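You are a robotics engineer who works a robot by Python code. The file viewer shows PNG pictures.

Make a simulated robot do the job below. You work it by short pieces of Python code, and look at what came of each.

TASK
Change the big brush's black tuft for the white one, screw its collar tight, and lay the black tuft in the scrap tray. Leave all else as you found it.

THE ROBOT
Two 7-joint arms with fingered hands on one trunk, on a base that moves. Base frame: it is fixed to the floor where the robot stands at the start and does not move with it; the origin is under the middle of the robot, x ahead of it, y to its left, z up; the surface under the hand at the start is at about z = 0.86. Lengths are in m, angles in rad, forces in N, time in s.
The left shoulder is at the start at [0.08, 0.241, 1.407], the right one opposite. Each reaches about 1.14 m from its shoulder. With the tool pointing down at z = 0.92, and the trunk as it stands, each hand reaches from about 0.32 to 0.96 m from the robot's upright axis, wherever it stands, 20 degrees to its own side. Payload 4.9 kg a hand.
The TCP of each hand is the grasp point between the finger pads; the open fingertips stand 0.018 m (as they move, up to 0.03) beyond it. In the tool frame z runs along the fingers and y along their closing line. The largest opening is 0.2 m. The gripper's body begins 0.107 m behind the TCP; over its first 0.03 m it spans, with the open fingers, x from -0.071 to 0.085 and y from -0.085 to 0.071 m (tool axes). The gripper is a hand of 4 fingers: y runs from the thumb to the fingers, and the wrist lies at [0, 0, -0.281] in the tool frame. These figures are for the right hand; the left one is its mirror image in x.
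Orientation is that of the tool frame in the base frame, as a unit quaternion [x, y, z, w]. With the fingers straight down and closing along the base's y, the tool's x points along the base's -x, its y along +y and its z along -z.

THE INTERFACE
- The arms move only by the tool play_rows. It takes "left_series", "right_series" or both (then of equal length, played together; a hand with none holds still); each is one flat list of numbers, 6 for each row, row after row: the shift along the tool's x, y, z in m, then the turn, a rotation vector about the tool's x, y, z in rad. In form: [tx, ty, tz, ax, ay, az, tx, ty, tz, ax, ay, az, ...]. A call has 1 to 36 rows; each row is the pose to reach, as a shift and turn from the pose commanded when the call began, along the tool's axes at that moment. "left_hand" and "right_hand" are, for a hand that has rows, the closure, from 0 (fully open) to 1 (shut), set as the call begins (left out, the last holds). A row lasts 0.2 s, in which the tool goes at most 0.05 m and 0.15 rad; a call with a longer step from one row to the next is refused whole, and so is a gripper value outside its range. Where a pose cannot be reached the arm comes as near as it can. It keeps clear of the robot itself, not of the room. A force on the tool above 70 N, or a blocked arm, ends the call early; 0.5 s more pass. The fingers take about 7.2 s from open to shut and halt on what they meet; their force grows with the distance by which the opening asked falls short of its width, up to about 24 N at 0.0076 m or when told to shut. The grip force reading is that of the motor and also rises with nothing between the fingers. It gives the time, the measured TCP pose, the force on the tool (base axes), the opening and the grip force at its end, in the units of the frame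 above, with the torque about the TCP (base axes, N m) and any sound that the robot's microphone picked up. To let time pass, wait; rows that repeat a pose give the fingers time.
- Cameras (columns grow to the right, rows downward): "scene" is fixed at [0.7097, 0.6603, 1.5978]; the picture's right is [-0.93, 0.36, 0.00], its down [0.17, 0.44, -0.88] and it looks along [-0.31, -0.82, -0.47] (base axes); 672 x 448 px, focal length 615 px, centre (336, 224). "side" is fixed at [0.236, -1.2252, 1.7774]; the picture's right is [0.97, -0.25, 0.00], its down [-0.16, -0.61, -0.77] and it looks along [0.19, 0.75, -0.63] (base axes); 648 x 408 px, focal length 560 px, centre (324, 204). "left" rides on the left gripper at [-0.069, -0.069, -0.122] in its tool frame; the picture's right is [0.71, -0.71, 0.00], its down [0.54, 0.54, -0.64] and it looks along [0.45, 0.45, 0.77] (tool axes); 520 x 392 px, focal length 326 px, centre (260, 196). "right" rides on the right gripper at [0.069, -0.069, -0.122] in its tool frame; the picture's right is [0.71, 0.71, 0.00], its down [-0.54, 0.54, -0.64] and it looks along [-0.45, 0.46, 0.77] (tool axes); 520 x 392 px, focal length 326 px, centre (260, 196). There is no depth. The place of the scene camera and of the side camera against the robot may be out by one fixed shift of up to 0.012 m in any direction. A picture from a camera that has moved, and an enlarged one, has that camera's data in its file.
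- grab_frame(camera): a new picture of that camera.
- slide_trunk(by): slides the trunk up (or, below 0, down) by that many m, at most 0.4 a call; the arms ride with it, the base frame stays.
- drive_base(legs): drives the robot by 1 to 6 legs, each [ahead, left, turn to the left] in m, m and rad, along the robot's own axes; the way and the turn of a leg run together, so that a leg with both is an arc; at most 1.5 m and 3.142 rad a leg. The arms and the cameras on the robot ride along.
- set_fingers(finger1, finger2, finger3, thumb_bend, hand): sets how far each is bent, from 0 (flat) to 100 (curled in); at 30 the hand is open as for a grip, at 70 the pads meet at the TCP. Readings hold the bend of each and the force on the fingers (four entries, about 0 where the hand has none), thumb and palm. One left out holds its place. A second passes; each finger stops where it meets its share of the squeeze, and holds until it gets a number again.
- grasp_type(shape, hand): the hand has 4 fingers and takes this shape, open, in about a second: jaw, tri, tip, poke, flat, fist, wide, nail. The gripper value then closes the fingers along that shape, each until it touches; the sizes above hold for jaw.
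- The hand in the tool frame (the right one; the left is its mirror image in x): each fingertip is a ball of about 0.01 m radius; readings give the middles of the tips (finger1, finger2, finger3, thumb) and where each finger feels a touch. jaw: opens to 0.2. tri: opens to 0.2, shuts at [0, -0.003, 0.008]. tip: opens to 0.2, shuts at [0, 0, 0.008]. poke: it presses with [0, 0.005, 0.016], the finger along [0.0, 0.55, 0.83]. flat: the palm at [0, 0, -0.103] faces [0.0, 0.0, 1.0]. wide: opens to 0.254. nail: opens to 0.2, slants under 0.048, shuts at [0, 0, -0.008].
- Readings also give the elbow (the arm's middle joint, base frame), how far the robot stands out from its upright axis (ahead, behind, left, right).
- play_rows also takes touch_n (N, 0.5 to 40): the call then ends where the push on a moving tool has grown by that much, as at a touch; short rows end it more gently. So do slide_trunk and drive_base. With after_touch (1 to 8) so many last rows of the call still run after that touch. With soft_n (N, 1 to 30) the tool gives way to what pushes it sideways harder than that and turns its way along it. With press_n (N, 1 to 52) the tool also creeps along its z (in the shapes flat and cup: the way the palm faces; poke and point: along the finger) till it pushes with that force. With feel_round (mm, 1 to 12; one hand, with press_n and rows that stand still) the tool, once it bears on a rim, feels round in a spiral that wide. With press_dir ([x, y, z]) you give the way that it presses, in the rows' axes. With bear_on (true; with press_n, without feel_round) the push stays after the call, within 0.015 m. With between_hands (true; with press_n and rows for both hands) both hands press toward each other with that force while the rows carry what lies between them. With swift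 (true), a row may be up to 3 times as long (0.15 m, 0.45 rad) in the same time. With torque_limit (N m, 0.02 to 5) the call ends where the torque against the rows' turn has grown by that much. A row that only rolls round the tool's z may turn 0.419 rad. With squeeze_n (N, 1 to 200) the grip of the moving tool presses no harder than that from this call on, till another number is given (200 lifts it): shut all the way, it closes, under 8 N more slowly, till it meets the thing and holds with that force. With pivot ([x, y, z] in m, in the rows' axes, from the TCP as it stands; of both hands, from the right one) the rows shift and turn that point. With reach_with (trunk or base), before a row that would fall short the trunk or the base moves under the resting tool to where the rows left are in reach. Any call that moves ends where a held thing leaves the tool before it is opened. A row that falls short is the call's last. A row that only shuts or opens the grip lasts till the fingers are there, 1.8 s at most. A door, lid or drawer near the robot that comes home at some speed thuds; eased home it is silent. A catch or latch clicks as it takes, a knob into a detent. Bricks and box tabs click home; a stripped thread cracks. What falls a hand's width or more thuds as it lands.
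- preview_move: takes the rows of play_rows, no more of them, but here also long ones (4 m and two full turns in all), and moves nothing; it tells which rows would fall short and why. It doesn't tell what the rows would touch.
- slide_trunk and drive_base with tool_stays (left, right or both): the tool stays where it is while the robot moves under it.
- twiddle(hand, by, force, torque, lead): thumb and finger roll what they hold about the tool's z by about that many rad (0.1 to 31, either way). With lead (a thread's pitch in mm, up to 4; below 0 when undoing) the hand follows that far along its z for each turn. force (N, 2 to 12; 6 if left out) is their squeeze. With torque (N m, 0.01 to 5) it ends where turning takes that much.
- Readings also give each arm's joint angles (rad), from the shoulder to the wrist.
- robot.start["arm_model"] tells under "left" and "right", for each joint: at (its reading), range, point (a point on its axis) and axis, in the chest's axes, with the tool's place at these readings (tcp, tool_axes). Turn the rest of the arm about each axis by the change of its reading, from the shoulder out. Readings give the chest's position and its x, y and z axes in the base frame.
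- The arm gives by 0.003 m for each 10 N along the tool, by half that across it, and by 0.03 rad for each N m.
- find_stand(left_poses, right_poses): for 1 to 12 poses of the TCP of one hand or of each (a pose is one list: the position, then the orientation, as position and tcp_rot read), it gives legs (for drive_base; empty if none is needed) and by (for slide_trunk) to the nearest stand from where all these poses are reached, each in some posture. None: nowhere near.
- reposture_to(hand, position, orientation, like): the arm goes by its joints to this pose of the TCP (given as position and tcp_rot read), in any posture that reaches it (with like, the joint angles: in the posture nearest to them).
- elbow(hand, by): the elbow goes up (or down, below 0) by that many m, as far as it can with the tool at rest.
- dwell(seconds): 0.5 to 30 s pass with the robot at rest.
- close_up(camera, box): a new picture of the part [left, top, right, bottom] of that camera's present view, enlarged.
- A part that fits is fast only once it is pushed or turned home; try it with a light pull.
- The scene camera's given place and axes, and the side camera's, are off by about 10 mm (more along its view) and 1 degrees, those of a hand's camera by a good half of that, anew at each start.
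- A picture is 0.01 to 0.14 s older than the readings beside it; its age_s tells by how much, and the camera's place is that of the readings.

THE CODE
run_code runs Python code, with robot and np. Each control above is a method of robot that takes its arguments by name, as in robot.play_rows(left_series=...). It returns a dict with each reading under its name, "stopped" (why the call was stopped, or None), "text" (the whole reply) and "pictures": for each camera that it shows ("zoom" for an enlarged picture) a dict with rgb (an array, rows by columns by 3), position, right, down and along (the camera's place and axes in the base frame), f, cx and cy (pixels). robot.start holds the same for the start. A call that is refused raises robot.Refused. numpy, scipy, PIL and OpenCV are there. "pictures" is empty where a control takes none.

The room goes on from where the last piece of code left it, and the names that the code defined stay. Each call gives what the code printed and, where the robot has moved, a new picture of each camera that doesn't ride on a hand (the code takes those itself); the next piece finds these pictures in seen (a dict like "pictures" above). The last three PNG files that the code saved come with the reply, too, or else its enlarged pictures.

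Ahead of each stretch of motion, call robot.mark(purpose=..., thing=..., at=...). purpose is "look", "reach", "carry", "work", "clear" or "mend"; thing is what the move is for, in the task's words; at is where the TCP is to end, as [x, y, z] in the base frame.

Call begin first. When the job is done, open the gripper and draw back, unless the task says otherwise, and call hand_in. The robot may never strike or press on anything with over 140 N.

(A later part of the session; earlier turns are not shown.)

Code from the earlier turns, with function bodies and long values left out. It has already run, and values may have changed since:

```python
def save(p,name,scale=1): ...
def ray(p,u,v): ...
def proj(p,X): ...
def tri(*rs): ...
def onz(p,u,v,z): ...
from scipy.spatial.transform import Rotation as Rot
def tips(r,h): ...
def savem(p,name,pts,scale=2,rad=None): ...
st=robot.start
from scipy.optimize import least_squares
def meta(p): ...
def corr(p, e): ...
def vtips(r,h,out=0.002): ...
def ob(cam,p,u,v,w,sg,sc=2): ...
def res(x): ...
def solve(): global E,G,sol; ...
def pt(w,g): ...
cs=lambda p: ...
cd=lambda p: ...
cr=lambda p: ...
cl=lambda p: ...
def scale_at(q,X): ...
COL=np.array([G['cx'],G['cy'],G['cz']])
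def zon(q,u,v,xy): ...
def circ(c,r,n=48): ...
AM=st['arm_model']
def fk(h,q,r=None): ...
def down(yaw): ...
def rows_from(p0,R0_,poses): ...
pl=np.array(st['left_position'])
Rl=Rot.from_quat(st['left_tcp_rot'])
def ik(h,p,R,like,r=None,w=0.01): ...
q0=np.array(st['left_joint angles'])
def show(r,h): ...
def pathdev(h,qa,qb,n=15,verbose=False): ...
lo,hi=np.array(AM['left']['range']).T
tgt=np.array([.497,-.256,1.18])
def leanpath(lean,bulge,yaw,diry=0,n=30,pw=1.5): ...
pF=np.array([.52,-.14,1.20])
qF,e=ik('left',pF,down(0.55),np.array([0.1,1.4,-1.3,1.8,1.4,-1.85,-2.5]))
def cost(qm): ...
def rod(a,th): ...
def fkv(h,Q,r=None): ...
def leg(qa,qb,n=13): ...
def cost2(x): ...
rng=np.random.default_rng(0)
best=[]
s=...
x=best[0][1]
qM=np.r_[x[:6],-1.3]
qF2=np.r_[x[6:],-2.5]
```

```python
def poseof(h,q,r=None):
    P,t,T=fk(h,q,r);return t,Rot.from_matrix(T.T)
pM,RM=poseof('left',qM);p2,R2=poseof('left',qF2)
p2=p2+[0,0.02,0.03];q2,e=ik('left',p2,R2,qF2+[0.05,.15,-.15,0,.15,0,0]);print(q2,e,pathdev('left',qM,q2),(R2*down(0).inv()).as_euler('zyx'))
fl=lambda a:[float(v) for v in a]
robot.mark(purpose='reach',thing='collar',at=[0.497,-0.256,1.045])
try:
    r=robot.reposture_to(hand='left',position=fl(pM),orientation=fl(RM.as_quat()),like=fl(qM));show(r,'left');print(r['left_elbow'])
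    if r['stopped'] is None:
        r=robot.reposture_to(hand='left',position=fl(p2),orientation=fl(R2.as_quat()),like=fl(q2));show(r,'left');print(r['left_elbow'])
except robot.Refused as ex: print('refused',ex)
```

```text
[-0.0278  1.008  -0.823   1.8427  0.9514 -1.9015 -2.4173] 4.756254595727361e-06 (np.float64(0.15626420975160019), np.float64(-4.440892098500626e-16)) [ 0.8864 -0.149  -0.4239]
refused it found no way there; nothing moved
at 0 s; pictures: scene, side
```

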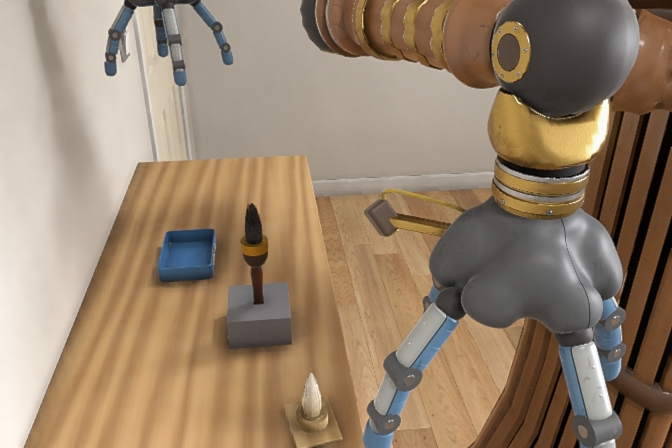

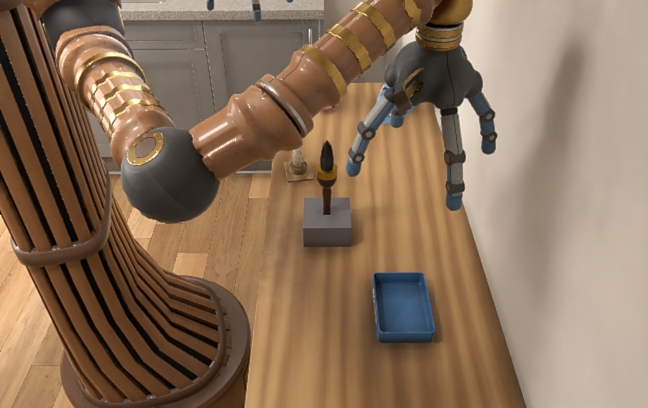

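```python
def cost3(x,j1,dvm):
    qm=np.r_[x[:6],-1.3];qf=np.r_[x[6:],-2.5];r_=[]
    for qa,qb in((q0,qm),(qm,qf)):
        t,z,el,dv=leg(qa,qb)
        r_+=[np.diff(t,axis=0).ravel()*4,.15*(1+z[:,2]),8*np.maximum(0,1.15-t[:,2]),8*np.maximum(0,.36-np.hypot(el[:,0],el[:,1])),20*np.maximum(0,dv-dvm),8*np.maximum(0,t[:,0]-.74),8*np.maximum(0,-.2-t[:,1])]
    r_+=[1.5*(t[-1]-tgt),1.*z[-1,:2],[3*max(0,qf[2]+.6)],[5*max(0,j1-qm[0])]]
    return np.concatenate(r_)
cands={}
for j1,dvm in [(-.5,.12),(-.3,.12),(-.1,.12),(-.3,.09)]:
    s=least_squares(cost3,np.r_[[-.3,.6,0.2,2.0,-.6,-1.9],[0,.9,-.7,1.8,.8,-1.9]],bounds=(np.tile(lo[:6]+.1,2),np.tile(hi[:6]-.1,2)),max_nfev=100,args=(j1,dvm))
    x=s.x;a_=np.r_[x[:6],-1.3];b_=np.r_[x[6:],-2.5];cands[(j1,dvm)]=(a_,b_)
    print(j1,dvm,a_,b_)
    for qa,qb in((q0,a_),(a_,b_)):
        t,z,el,dv=leg(qa,qb);print('   end',t[-1],z[-1],el[-1],'dev',dv.max().round(3),'xmax',t[:,0].max().round(3))
```

```text
-0.5 0.12 [-0.5051  0.5732  0.6814  2.4408 -0.286  -1.9071 -1.3   ] [ 0.0876  0.6997 -0.6164  1.9459  0.6523 -1.9071 -2.5   ]
   end [0.6749 0.3181 1.2517] [ 0.7936  0.1427 -0.5916] [0.3283 0.1322 1.0497] dev 0.121 xmax 0.675
   end [ 0.6726 -0.0904  1.1429] [ 0.292  -0.425  -0.8569] [0.3944 0.2434 1.0876] dev 0.12 xmax 0.744
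-0.3 0.12 [-0.3091  0.4439  0.7959  2.4656  0.145  -1.9071 -1.3   ] [ 0.1909  0.7792 -0.6954  1.879   0.7631 -1.9071 -2.5   ]
   end [0.6458 0.3898 1.2136] [ 0.827   0.0273 -0.5616] [0.2966 0.2016 1.0165] dev 0.121 xmax 0.652
   end [ 0.6935 -0.0571  1.1434] [ 0.2498 -0.3917 -0.8856] [0.4155 0.2777 1.1121] dev 0.121 xmax 0.742
-0.1 0.12 [-0.1112  0.4264  0.744   2.4656  0.3267 -1.9071 -1.3   ] [ 0.2679  0.812  -0.7462  1.8736  0.8245 -1.9071 -2.5   ]
   end [0.6295 0.4355 1.2284] [ 0.8604  0.0142 -0.5095] [0.2942 0.244  1.0134] dev 0.122 xmax 0.639
   end [ 0.6992 -0.029   1.1446] [ 0.2367 -0.3755 -0.8961] [0.4202 0.3042 1.1223] dev 0.121 xmax 0.741
-0.3 0.09 [-0.3082  0.4384  0.9644  2.4656  0.3321 -1.9071 -1.3   ] [ 0.1685  0.5601 -0.587   2.1204  0.4077 -1.9071 -2.5   ]
   end [0.6278 0.4184 1.2075] [ 0.8578 -0.0349 -0.5129] [0.2913 0.2081 1.0131] dev 0.092 xmax 0.64
   end [ 0.6846 -0.0063  1.1389] [ 0.4913 -0.3287 -0.8066] [0.3465 0.262  1.0474] dev 0.092 xmax 0.72
at 0 s; pictures: none, as the robot has not moved
```

```python
robot.mark(purpose='reach',thing='collar',at=[0.497,-0.256,1.045])
def tryq(q):
    global r
    p,R=poseof('left',q)
    try:
        r=robot.reposture_to(hand='left',position=fl(p),orientation=fl(R.as_quat()),like=fl(q));show(r,'left');print(r['left_elbow']);return True
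    except robot.Refused as ex: print('refused',q,ex);return False
done=tryq(q2)
if not done:
    for key in [(-.5,.12),(-.3,.12)]:
        a_,b_=cands[key]
        if tryq(a_):
            if r['stopped'] is None:
                done=tryq(q2) or tryq((q2+b_)/2) or tryq(b_)
            break
print(done)
```

```text
refused [-0.0278  1.008  -0.823   1.8427  0.9514 -1.9015 -2.4173] it found no way there; nothing moved
t 4.5 stopped None
 pos [0.6742, 0.3177, 1.2522] yaw/tilt [-2.2471 -0.9119  0.2306] F [0.4, 0.4, -0.3] T [-0.02, 0.03, -0.01] w 0.1998 gf 0.0
 ff [0.0, 0.0, 0.1, 0.1, 0.1, 0.1] tips [[-0.1102, -0.0001, 0.0074], [-0.0003, 0.1095, 0.008], [0.1101, -0.0004, 0.0083], [-0.0003, -0.1103, 0.0085]] q [-0.991, 1.269, 1.384, 2.452, -0.644, -1.534, -2.063]
[0.3483, -0.0979, 1.2786]
t 12.0 stopped None
 pos [0.5925, -0.219, 1.2119] yaw/tilt [ 0.8842 -0.1446 -0.4241] F [-0.1, 0.1, -0.1] T [0.01, 0.03, 0.03] w 0.1998 gf 0.0
 ff [0.0, 0.0, 0.0, 0.0, 0.1, 0.0] tips [[-0.1102, -0.0001, 0.0074], [-0.0003, 0.1095, 0.008], [0.1101, -0.0004, 0.0083], [-0.0003, -0.1103, 0.0085]] q [0.113, 1.175, -1.058, 1.862, 1.136, -1.714, -2.293]
[0.5007, 0.2554, 1.2549]
True
at 12 s; pictures: scene, side
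```

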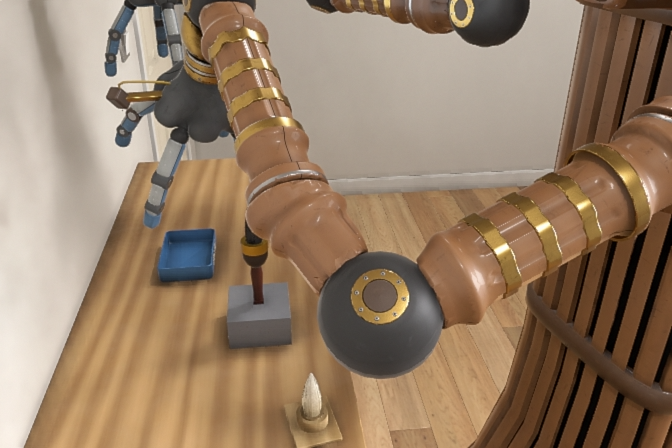

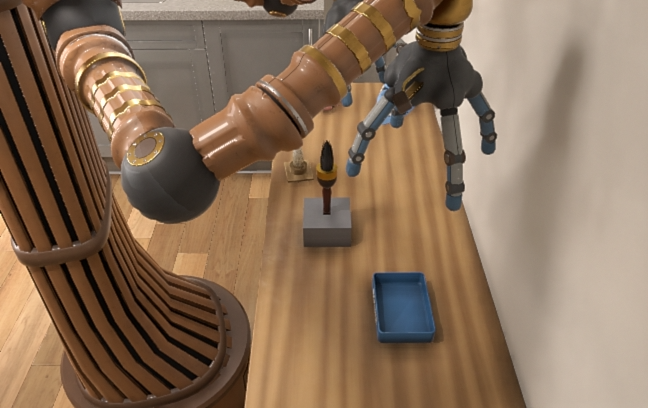

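```python
print(r['text'])
L1=robot.grab_frame(camera='left')['pictures']['left'];savem(L1,'a.png',circ(COL,.0236)+[pt(w,G) for w in('b++t','b+-t','b-+t','b--t')])
print(proj(L1,COL))
```

```text
clock: 12.0
left_position: [0.5925, -0.219, 1.2119]
left_tcp_rot: [-0.431, 0.875, -0.22, -0.026]
left_wrist_force: [-0.1, 0.1, -0.1]
left_ft_torque: [0.01, 0.03, 0.03]
left_grip_width: 0.1998
left_finger_force: 0.0
left_shape: jaw
left_bend: [30.0, 30.0, 30.0, 30.0]
left_finger forces: [0.0, 0.0, 0.0, 0.0, 0.1, 0.0]
left_fingertips: [[-0.1102, -0.0001, 0.0074], [-0.0003, 0.1095, 0.008], [0.1101, -0.0004, 0.0083], [-0.0003, -0.1103, 0.0085]]
left_joint angles: [0.113, 1.175, -1.058, 1.862, 1.136, -1.714, -2.293]
left_elbow: [0.5007, 0.2554, 1.2549]
right_position: [0.5609, -0.5764, 1.2832]
right_tcp_rot: [0.0, 1.0, 0.001, -0.001]
right_wrist_force: [-0.2, -0.2, -0.3]
right_ft_torque: [-0.02, 0.02, 0.0]
right_grip_width: 0.1998
right_finger_force: 0.0
right_shape: jaw
right_bend: [30.0, 30.0, 30.0, 30.0]
right_finger forces: [0.0, 0.0, 0.0, 0.0, 0.1, 0.0]
right_fingertips: [[0.1092, -0.001, 0.0079], [-0.0004, 0.1092, 0.0084], [-0.1086, 0.0006, 0.0076], [-0.0002, -0.1089, 0.0079]]
right_joint angles: [1.396, 1.491, -1.133, 1.798, 1.588, -2.012, -1.183]
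right_elbow: [0.1943, -0.6752, 1.389]
trunk travel left (down, up): [-0.425, 0.415]
robot x, y, heading: [-0.0003, -0.0008, 0.0]
stands out: [0.699, 0.3, 0.331, 0.756]
chest position: [0.0054, -0.004, 1.4079]
chest axes: [[1.0, 0.0, -0.0043], [0.0, 1.0, 0.0028], [0.0043, -0.0028, 1.0]]
[217.0792 184.0845]
at 12 s; pictures: a.png
```

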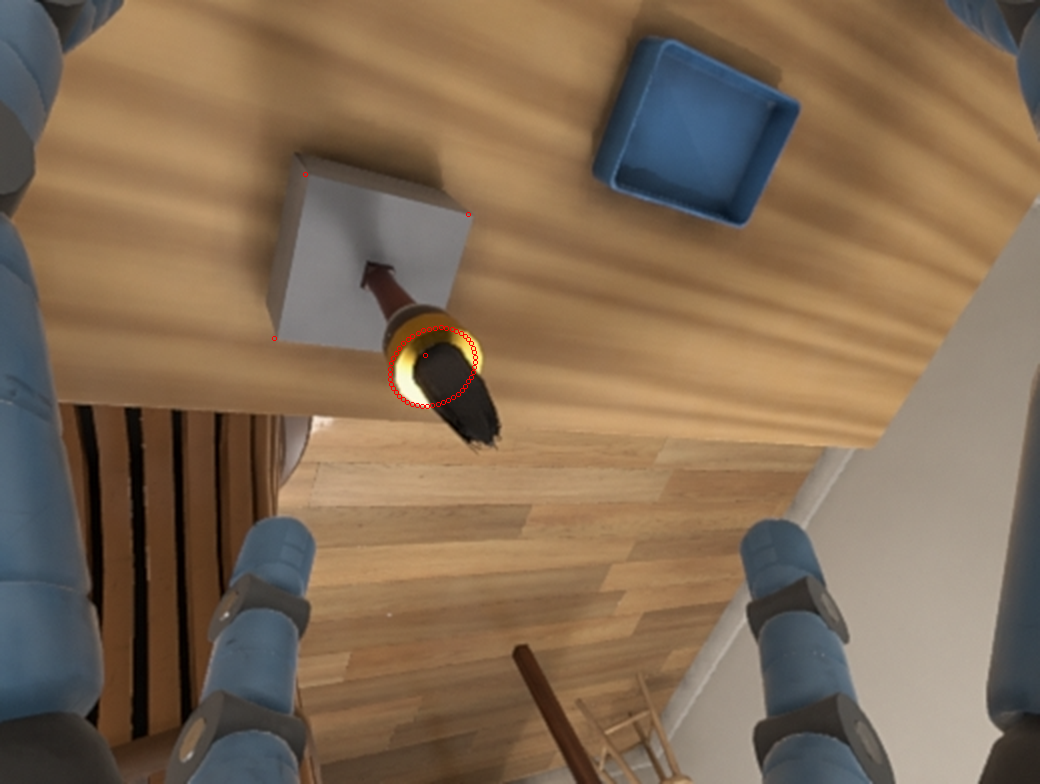

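```python
L1z=robot.close_up(camera='left',box=[110,70,290,230])['pictures']['zoom'];save(L1z,'a.png',2)
CMD={'left':(np.array(r['left_position']),Rot.from_quat(r['left_tcp_rot'])),'right':(np.array(r['right_position']),Rot.from_quat(r['right_tcp_rot']))}
pq,Rq=poseof('left',q2);print(pq,CMD['left'][0],(Rq*CMD['left'][1].inv()).as_rotvec())
CMD['left']=(pq,Rq)
from scipy.spatial.transform import Slerp
def play(h,poses,close=None,preview=False,**kw):
    global r
    p0,R0_=CMD[h];a={h+'_series':rows_from(p0,R0_,poses)}
    if preview: v=robot.preview_move(**a);print(v['text'].split('\n')[0]);return 'every row' in v['text']
    if close is not None: a[h+'_hand']=float(close)
    r=robot.play_rows(**a,**kw)
    if r['stopped'] is None and 'press_n' not in kw and 'soft_n' not in kw: CMD[h]=(np.array(poses[-1][0],float),poses[-1][1])
    else: CMD[h]=(np.array(r[h+'_position']),Rot.from_quat(r[h+'_tcp_rot']))
    show(r,h);return r
ease=lambda s:s*s*(3-2*s)
def bez(pts,s):
    pts=[np.array(p,float) for p in pts]
    while len(pts)>1: pts=[a+(b-a)*s for a,b in zip(pts,pts[1:])]
    return pts[0]
def curve(h,pts,R1,n,rot_end=1.0,rot_start=0.0):
    p0,R0_=CMD[h];sl=Slerp([0,1],Rot.concatenate([R0_,R1]))
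    return [(bez([p0]+list(pts),ease(s)),sl(ease(np.clip((s-rot_start)/(rot_end-rot_start),0,1)))) for s in np.linspace(0,1,n+1)[1:]]
cx,cy=COL[:2]
poses=curve('left',[(cx,cy,1.21),(cx,cy,1.19),(cx,cy,1.075)],down(0.25),22,rot_end=.7)
if play('left',poses,preview=True):
    robot.mark(purpose='reach',thing='collar',at=[float(cx),float(cy),1.045])
    play('left',poses,close=1-0.072/0.2)
    L2=robot.grab_frame(camera='left')['pictures']['left'];savem(L2,'b.png',circ(COL,.0236)+list(tips(r,'left')))
    Z2=robot.close_up(camera='side',box=[273,125,381,193])['pictures']['zoom'];savem(cd(Z2),'c.png',vtips(r,'left'),rad=.01)
```

```text
[ 0.5936 -0.2177  1.2129] [ 0.5925 -0.219   1.2119] [-0.     -0.0032  0.0038]
every row is in reach
t 17.0 stopped None
 pos [0.4967, -0.2558, 1.0749] yaw/tilt [ 0.2467  0.     -0.    ] F [-0.3, -0.5, -0.2] T [0.0, -0.01, 0.02] w 0.0727 gf 0.0
 ff [0.1, 0.0, 0.0, 0.0, 0.1, 0.0] tips [[-0.0443, -0.001, 0.0074], [0.0009, 0.0452, 0.0081], [0.0448, -0.0001, 0.008], [-0.0001, -0.0456, 0.0081]] q [-0.086, 1.405, -1.511, 1.653, 1.408, -1.642, -2.738]
   left joints allow a turn about the tool's z of : [0.175, -5.76]
c.png 0 866 351 55
c.png 1 514 296 54
c.png 2 415 497 56
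c.png 3 776 559 57
at 17 s; pictures: scene, side, a.png, b.png, c.png
```

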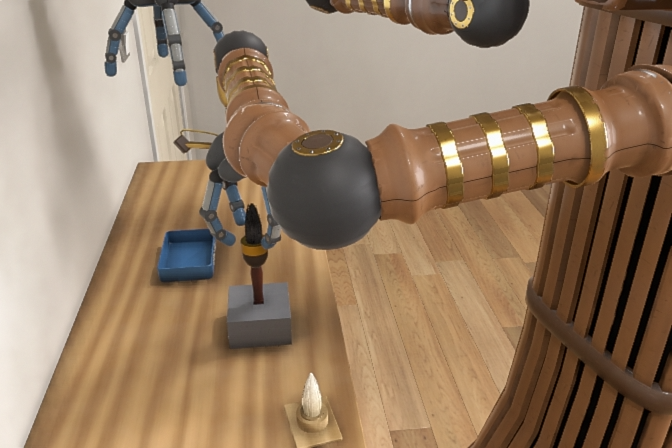

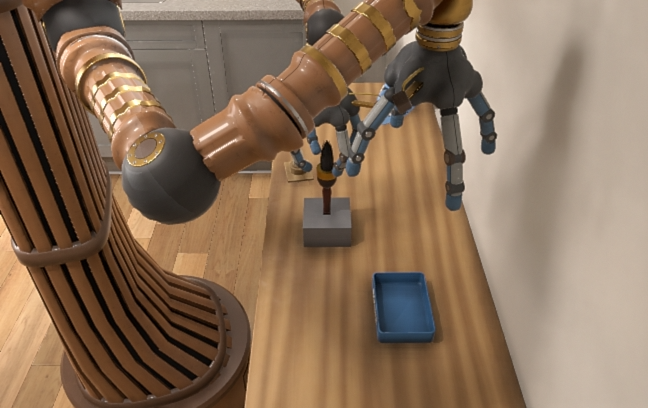

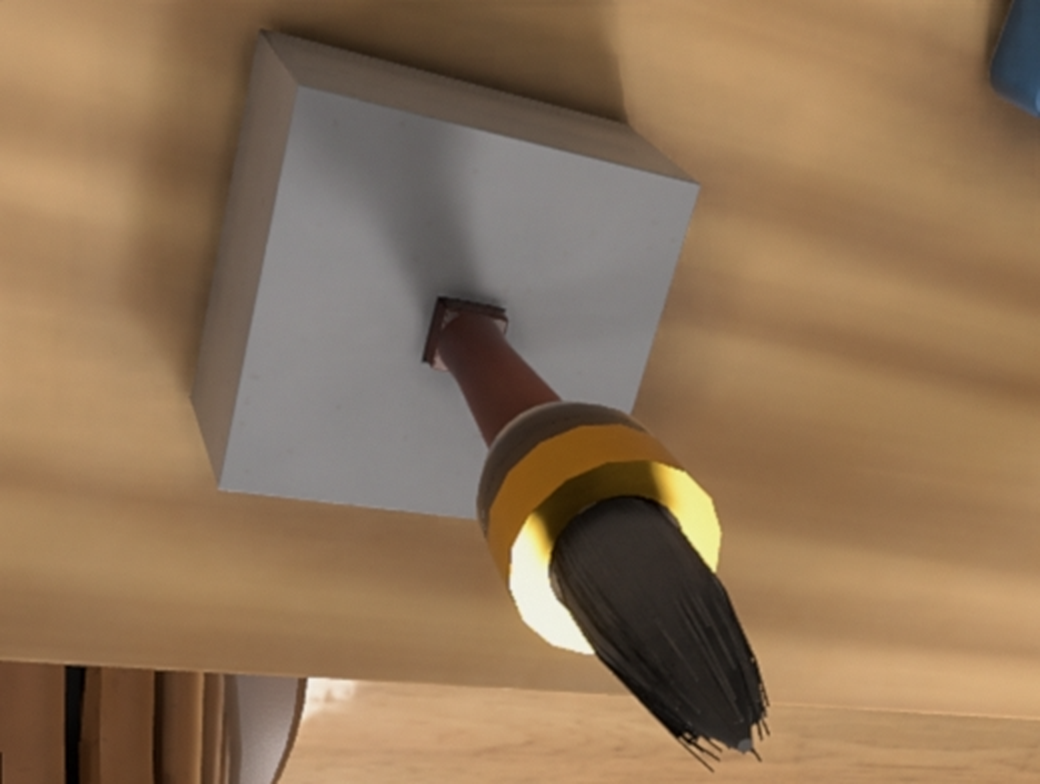

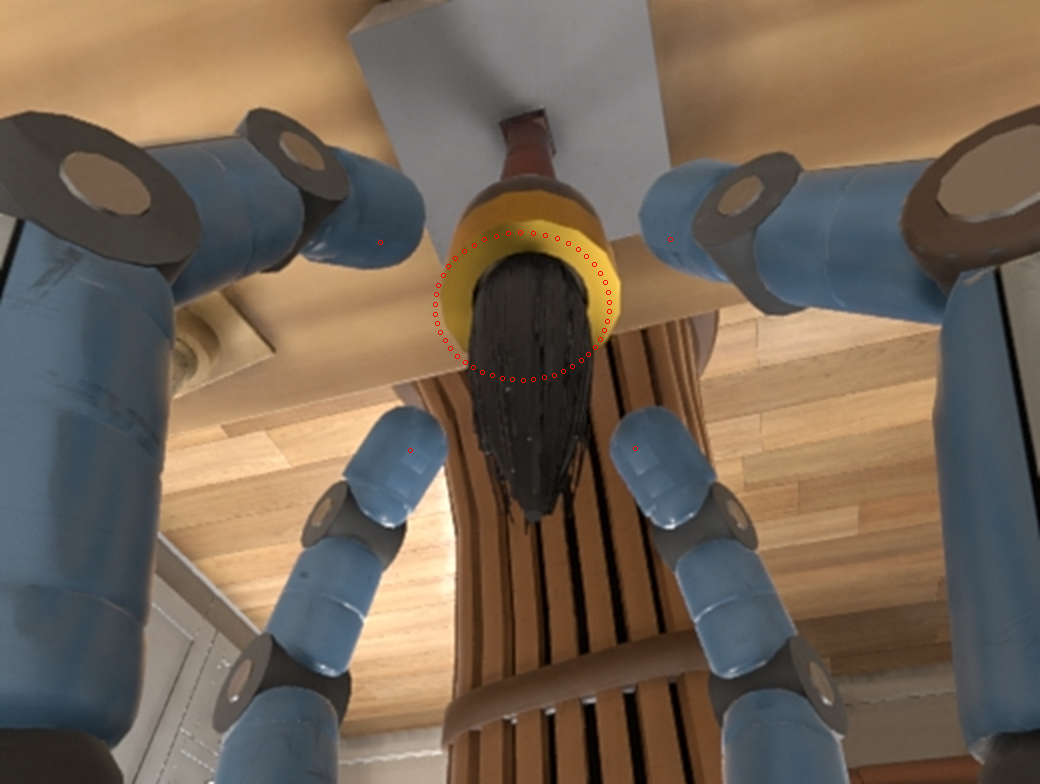

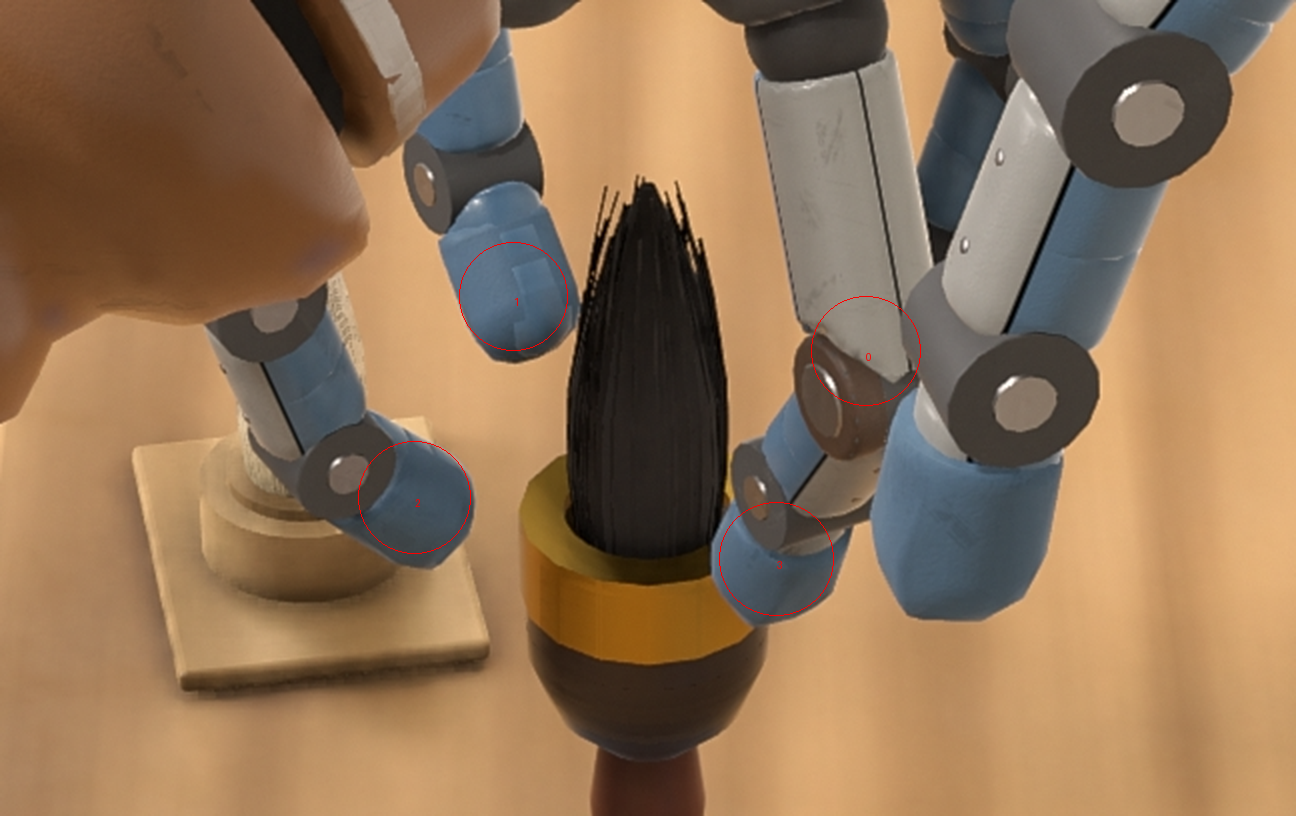

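```python
r2=r
Z3=robot.close_up(camera='scene',box=[200,198,312,273])['pictures']['zoom'];savem(cs(Z3),'a.png',tips(r,'left'),rad=.01)
for w,uv in [('b++t',(300,85)),('b+-t',(700,184)),('b-+t',(220,490)),('b++b',(262,29))]: ob('left',L1z,*uv,w,.0007)
ob('left',L1z,615,558,'col',.0007);ob('left',L1z,745,745,'tip',.001)
ob('left',L2,533,294,'col',.0007);ob('left',L2,535,516,'tip',.001)
ob('left',L2,349,36,'b++t',.001)
solve()
COL2=np.array([G['cx'],G['cy'],G['cz']])
savem(cl(L2),'b.png',list(tips(r,'left')),rad=.01)
```

```text
a.png 0 364 471 72
a.png 1 815 516 73
a.png 2 919 297 69
a.png 3 495 262 68
{'scene': array([-0.0005,  0.0035,  0.0298, -0.0102,  0.0102,  0.0047]), 'side': array([-0.0038,  0.0012,  0.0102, -0.0049,  0.0066,  0.0092]), 'right': array([-0.0027,  0.0037, -0.0032, -0.0068, -0.0022,  0.0055]), 'left': array([-0.0005,  0.0049,  0.0062,  0.0127, -0.0046,  0.0007])}
{'bx': (0.4972, 0.0009), 'by': (-0.2578, 0.0014), 'byaw': (-0.2572, 0.0026), 'bw': (0.0549, 0.0002), 'bl': (0.0546, 0.0003), 'bh': (0.0591, 0.0005), 'zt': (0.8603, 0.0018), 'cx': (0.497, 0.0007), 'cy': (-0.2575, 0.0014), 'cz': (1.0478, 0.0012), 'tz': (1.1191, 0.0011), 'wx': (0.486, 0.0011), 'wy': (-0.0044, 0.002), 'wyaw': (-0.0891, 0.0079), 'ww': (0.0347, 0.0004), 'wh': (0.0037, 0.0007), 'wl': (0.0448, 0.0006)}
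[ 0.3 -0.2 -0.2  0.6 -0.  -0.  -0.   0.  -0.2  0.8 -0.2 -0.2 -0.3 -0.6
  0.3 -0.4 -0.6 -0.   0.8  0.2  0.5 -0.6 -0.4 -0.2  0.1  0.3 -0.3 -0.4
 -0.3  0.3  0.3 -0.2  0.5 -0.  -0.3  0.5 -0.3  0.   0.6 -0.  -0.4  0.1
  0.2 -0.1 -0.2  0.   0.7 -0.   1.3  0.1 -0.7 -0.2  0.2 -0.9  0.1  0.9
 -0.3  0.1  0.3  0.5  0.1 -0.2 -0.4 -0.5 -0.3 -0.6  0.5 -0.1 -0.2 -0.1
  0.2  0.1  0.   0.  -0.  -0.   0.   0.1 -0.2 -0.2  0.2  0.2 -0.2 -0.3
 -0.  -0.2  0.1 -0.1 -0.4  0.4  0.3 -0.4  0.2 -0.1 -0.4  2.   0.1 -0.9
  0.4 -0.9 -0.   0.3  1.2 -0.7  0.7  0.3 -0.3  0.1  0.4 -0.3  0.4  0.6
 -0.4  0.6 -0.3 -0.9 -0.3  0.7 -0.1  0.8  0.5  1.7 -0.6  0.1  0.1]
b.png 0 381 221 48
b.png 1 412 443 37
b.png 2 644 440 37
b.png 3 682 218 48
at 17 s; pictures: a.png, b.png
```

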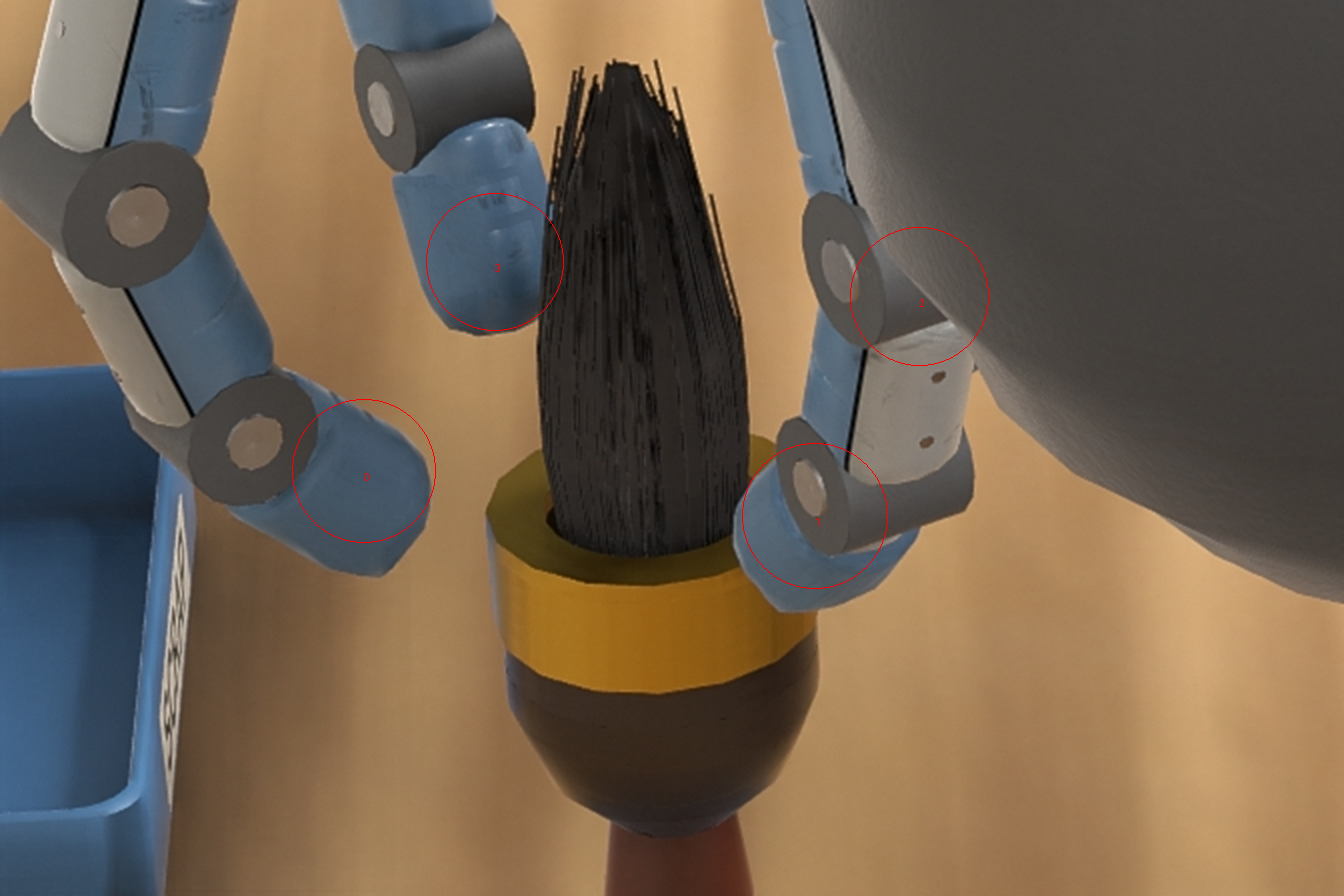

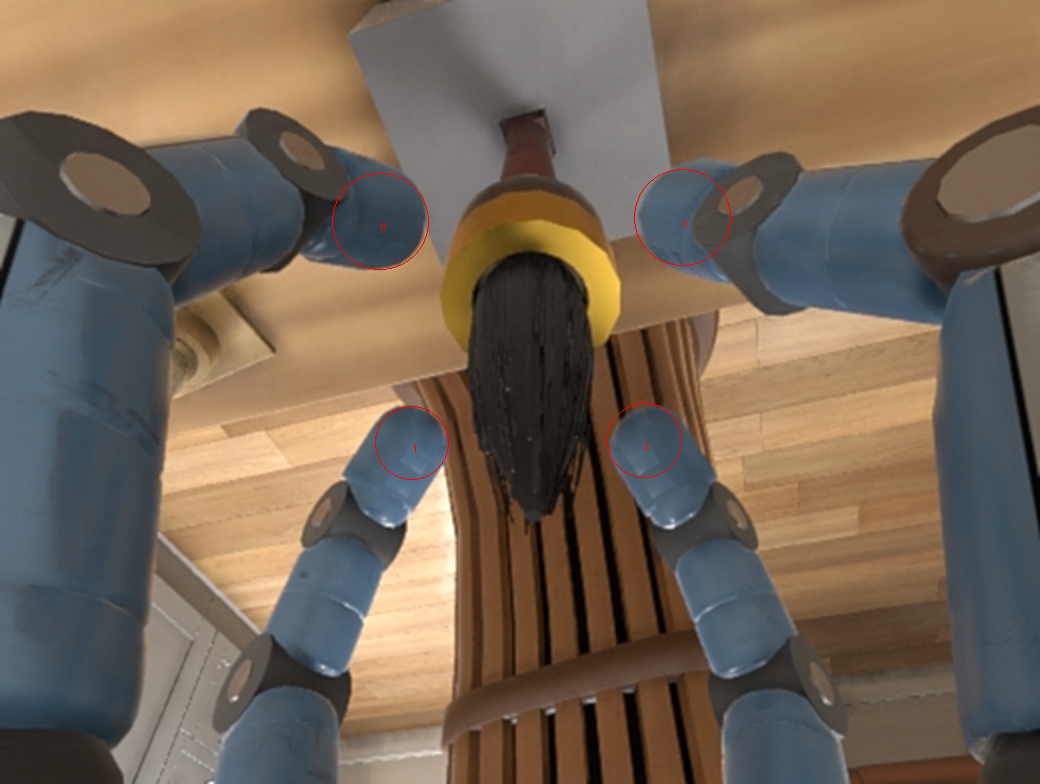

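```python
pg=np.array([.4974,-.2574,1.0474])
robot.mark(purpose='reach',thing='collar',at=fl(pg))
play('left',curve('left',[pg],down(.25),4),close=1-0.058/0.2)
play('left',[(pg,down(.25))]*2,close=1,squeeze_n=8)
L3=robot.grab_frame(camera='left')['pictures']['left'];savem(cl(L3),'a.png',list(tips(r,'left')),rad=.01)
Z3=robot.close_up(camera='scene',box=[200,198,312,273])['pictures']['zoom'];savem(cs(Z3),'b.png',tips(r,'left'),rad=.01)
Z2=robot.close_up(camera='side',box=[273,133,381,201])['pictures']['zoom'];savem(cd(Z2),'c.png',tips(r,'left'),rad=.01)
print(tips(r,'left'),tips(r,'left').mean(0))
```

```text
t 18.3 stopped None
 pos [0.4977, -0.2572, 1.0466] yaw/tilt [ 0.2467  0.     -0.    ] F [0.9, 0.6, 0.4] T [0.01, -0.01, 0.0] w 0.0573 gf 0.0
 ff [0.1, 0.1, 0.1, 0.0, 0.1, 0.0] tips [[-0.0389, 0.0006, 0.0072], [0.0001, 0.0389, 0.0083], [0.0381, -0.0002, 0.0077], [0.0004, -0.0386, 0.0085]] q [-0.089, 1.372, -1.536, 1.639, 1.372, -1.618, -2.747]
   left joints allow a turn about the tool's z of : [0.175, -5.934]
t 20.4 stopped None
 pos [0.4981, -0.2574, 1.0476] yaw/tilt [ 0.2467  0.     -0.    ] F [0.6, 0.3, 0.6] T [-0.01, 0.02, -0.02] w 0.0432 gf 8.3
 ff [6.7, 7.6, 7.1, 0.0, 7.1, 0.1] tips [[-0.0317, 0.0004, 0.0087], [-0.0003, 0.031, 0.0079], [0.0294, 0.0001, 0.0083], [-0.0004, -0.03, 0.0086]] q [-0.089, 1.372, -1.534, 1.639, 1.374, -1.618, -2.749]
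   left_mean force : [-0.09, 0.14, 0.37]
   left_touch : [[-0.0237, 0.0014, 0.008], [-0.0003, 0.0239, 0.0077], [0.0225, 0.0004, 0.0073], [-0.0015, -0.0231, 0.0082]]
   right_mean force : [0.22, -0.05, 0.02]
   left joints allow a turn about the tool's z of : [0.175, -5.934]
a.png 0 421 270 45
a.png 1 440 421 38
a.png 2 603 417 38
a.png 3 619 273 45
b.png 0 453 629 71
b.png 1 755 648 71
b.png 2 827 498 69
b.png 3 546 475 68
c.png 0 801 404 54
c.png 1 573 365 54
c.png 2 512 500 55
c.png 3 737 539 55
[[ 0.5287 -0.2493  1.0389]
 [ 0.4908 -0.2273  1.0397]
 [ 0.4696 -0.2645  1.0393]
 [ 0.5058 -0.2864  1.039 ]] [ 0.4987 -0.2569  1.0392]
at 20 s; pictures: scene, side, a.png, b.png, c.png
```

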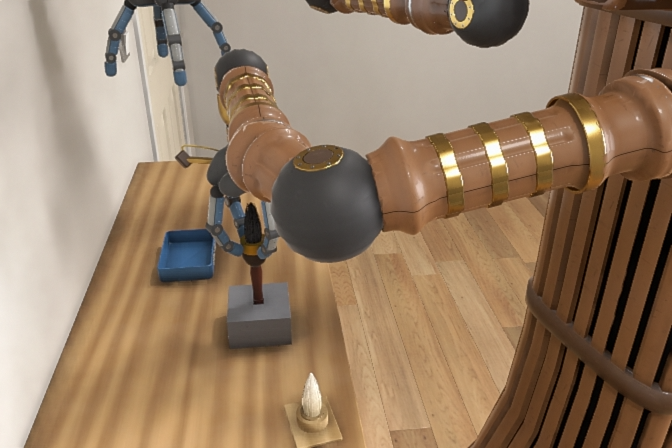

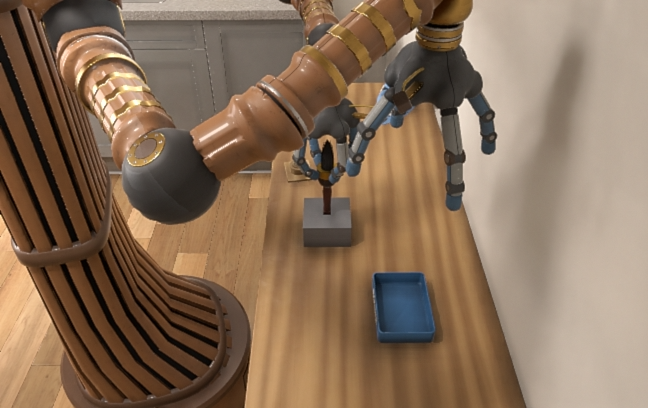

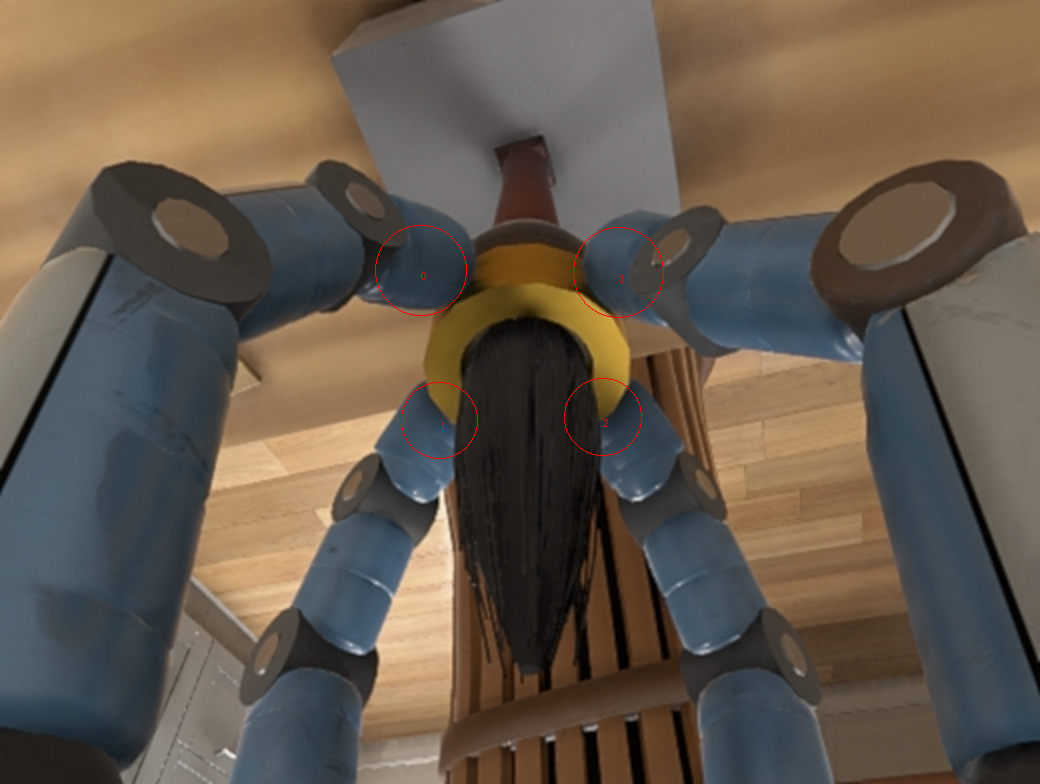

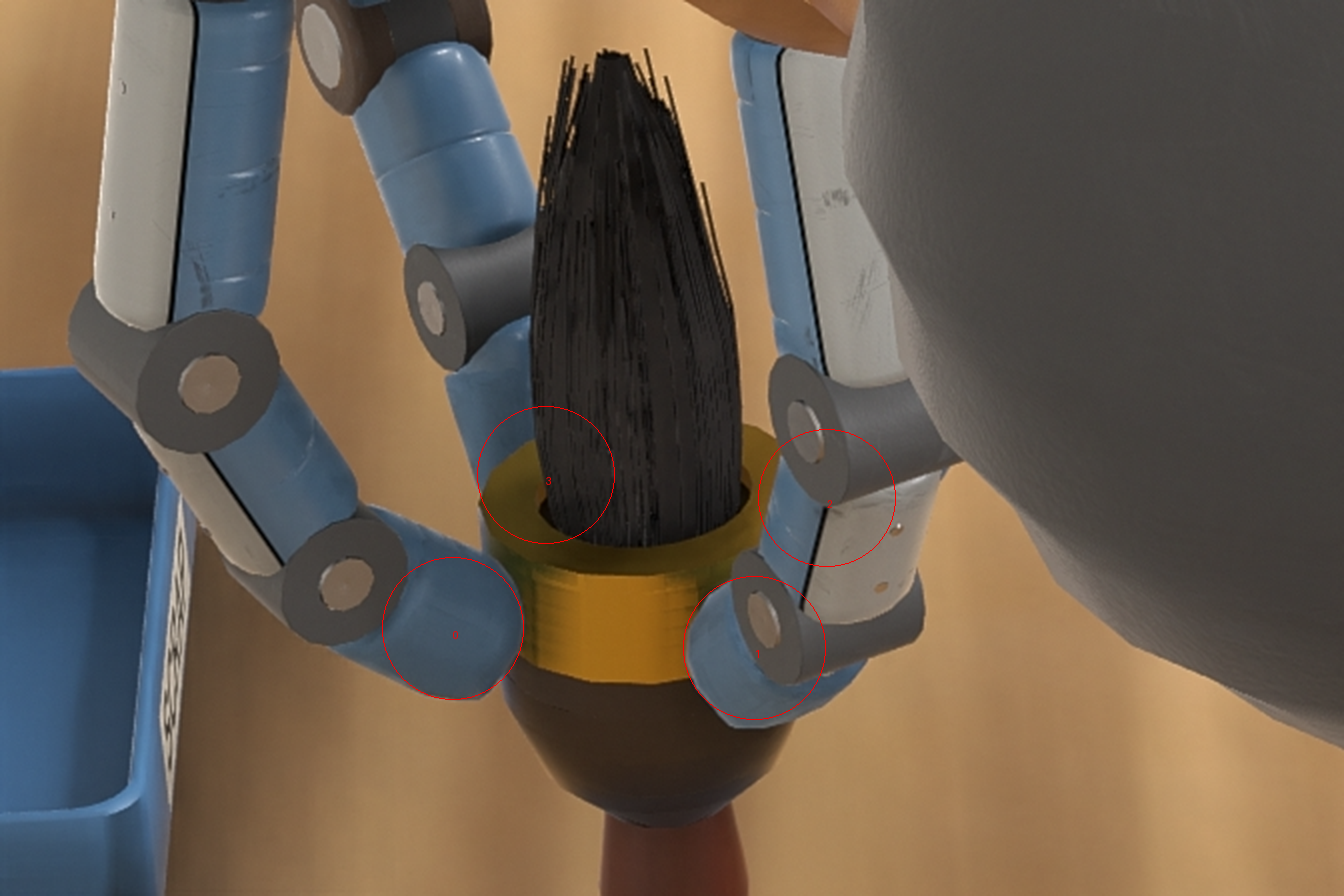

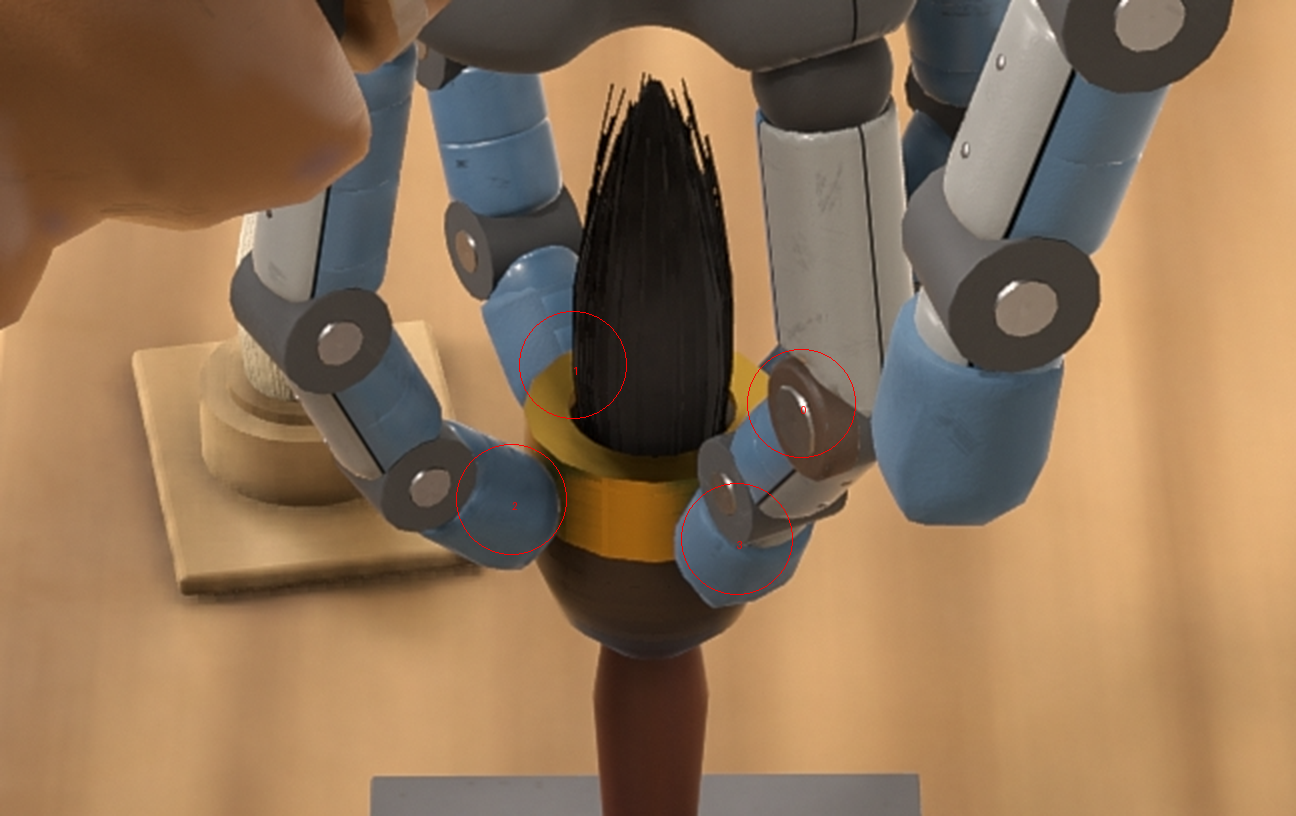

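```python
def looks(h='left',boxs=[200,190,340,350],boxd=[260,130,400,256]):
    global PH,PS,PD
    PH=robot.grab_frame(camera=h)['pictures'][h];save(PH,'a.png',2)
    PS=robot.close_up(camera='scene',box=boxs)['pictures']['zoom'];save(PS,'b.png',2)
    PD=robot.close_up(camera='side',box=boxd)['pictures']['zoom'];save(PD,'c.png',2)
pg=np.array([.4966,-.2574,1.0458])
robot.mark(purpose='work',thing='collar',at=fl(pg))
poses=[(pg,down(.25))]+[(pg,down(.25+a)) for a in (0.01,.03,.07,.12,.18,.24,.30,.35)]
play('left',poses,close=1,squeeze_n=20,torque_limit=1.2)
looks(boxs=[140,215,340,355],boxd=[260,130,460,256])
```

```text
t 22.5 stopped None
 pos [0.4967, -0.2575, 1.0453] yaw/tilt [0.5904 0.0012 0.0038] F [1.6, 1.5, 0.2] T [0.0, -0.06, -0.26] w 0.043 gf 20.3
 ff [18.5, 17.2, 16.5, 0.0, 16.6, 0.0] tips [[-0.0312, -0.0025, 0.0063], [-0.0016, 0.0314, 0.0074], [0.0291, 0.002, 0.007], [-0.0002, -0.0289, 0.0066]] q [-0.093, 1.351, -1.518, 1.639, 1.351, -1.639, -2.405]
   left_touch : [[-0.0244, -0.0018, 0.0069], [-0.0029, 0.0241, 0.0079], [0.0216, 0.0025, 0.0079], [0.0007, -0.0228, 0.0071]]
   left joints allow a turn about the tool's z of : [0.524, -5.585]
at 22 s; pictures: scene, side, a.png, b.png, c.png
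```

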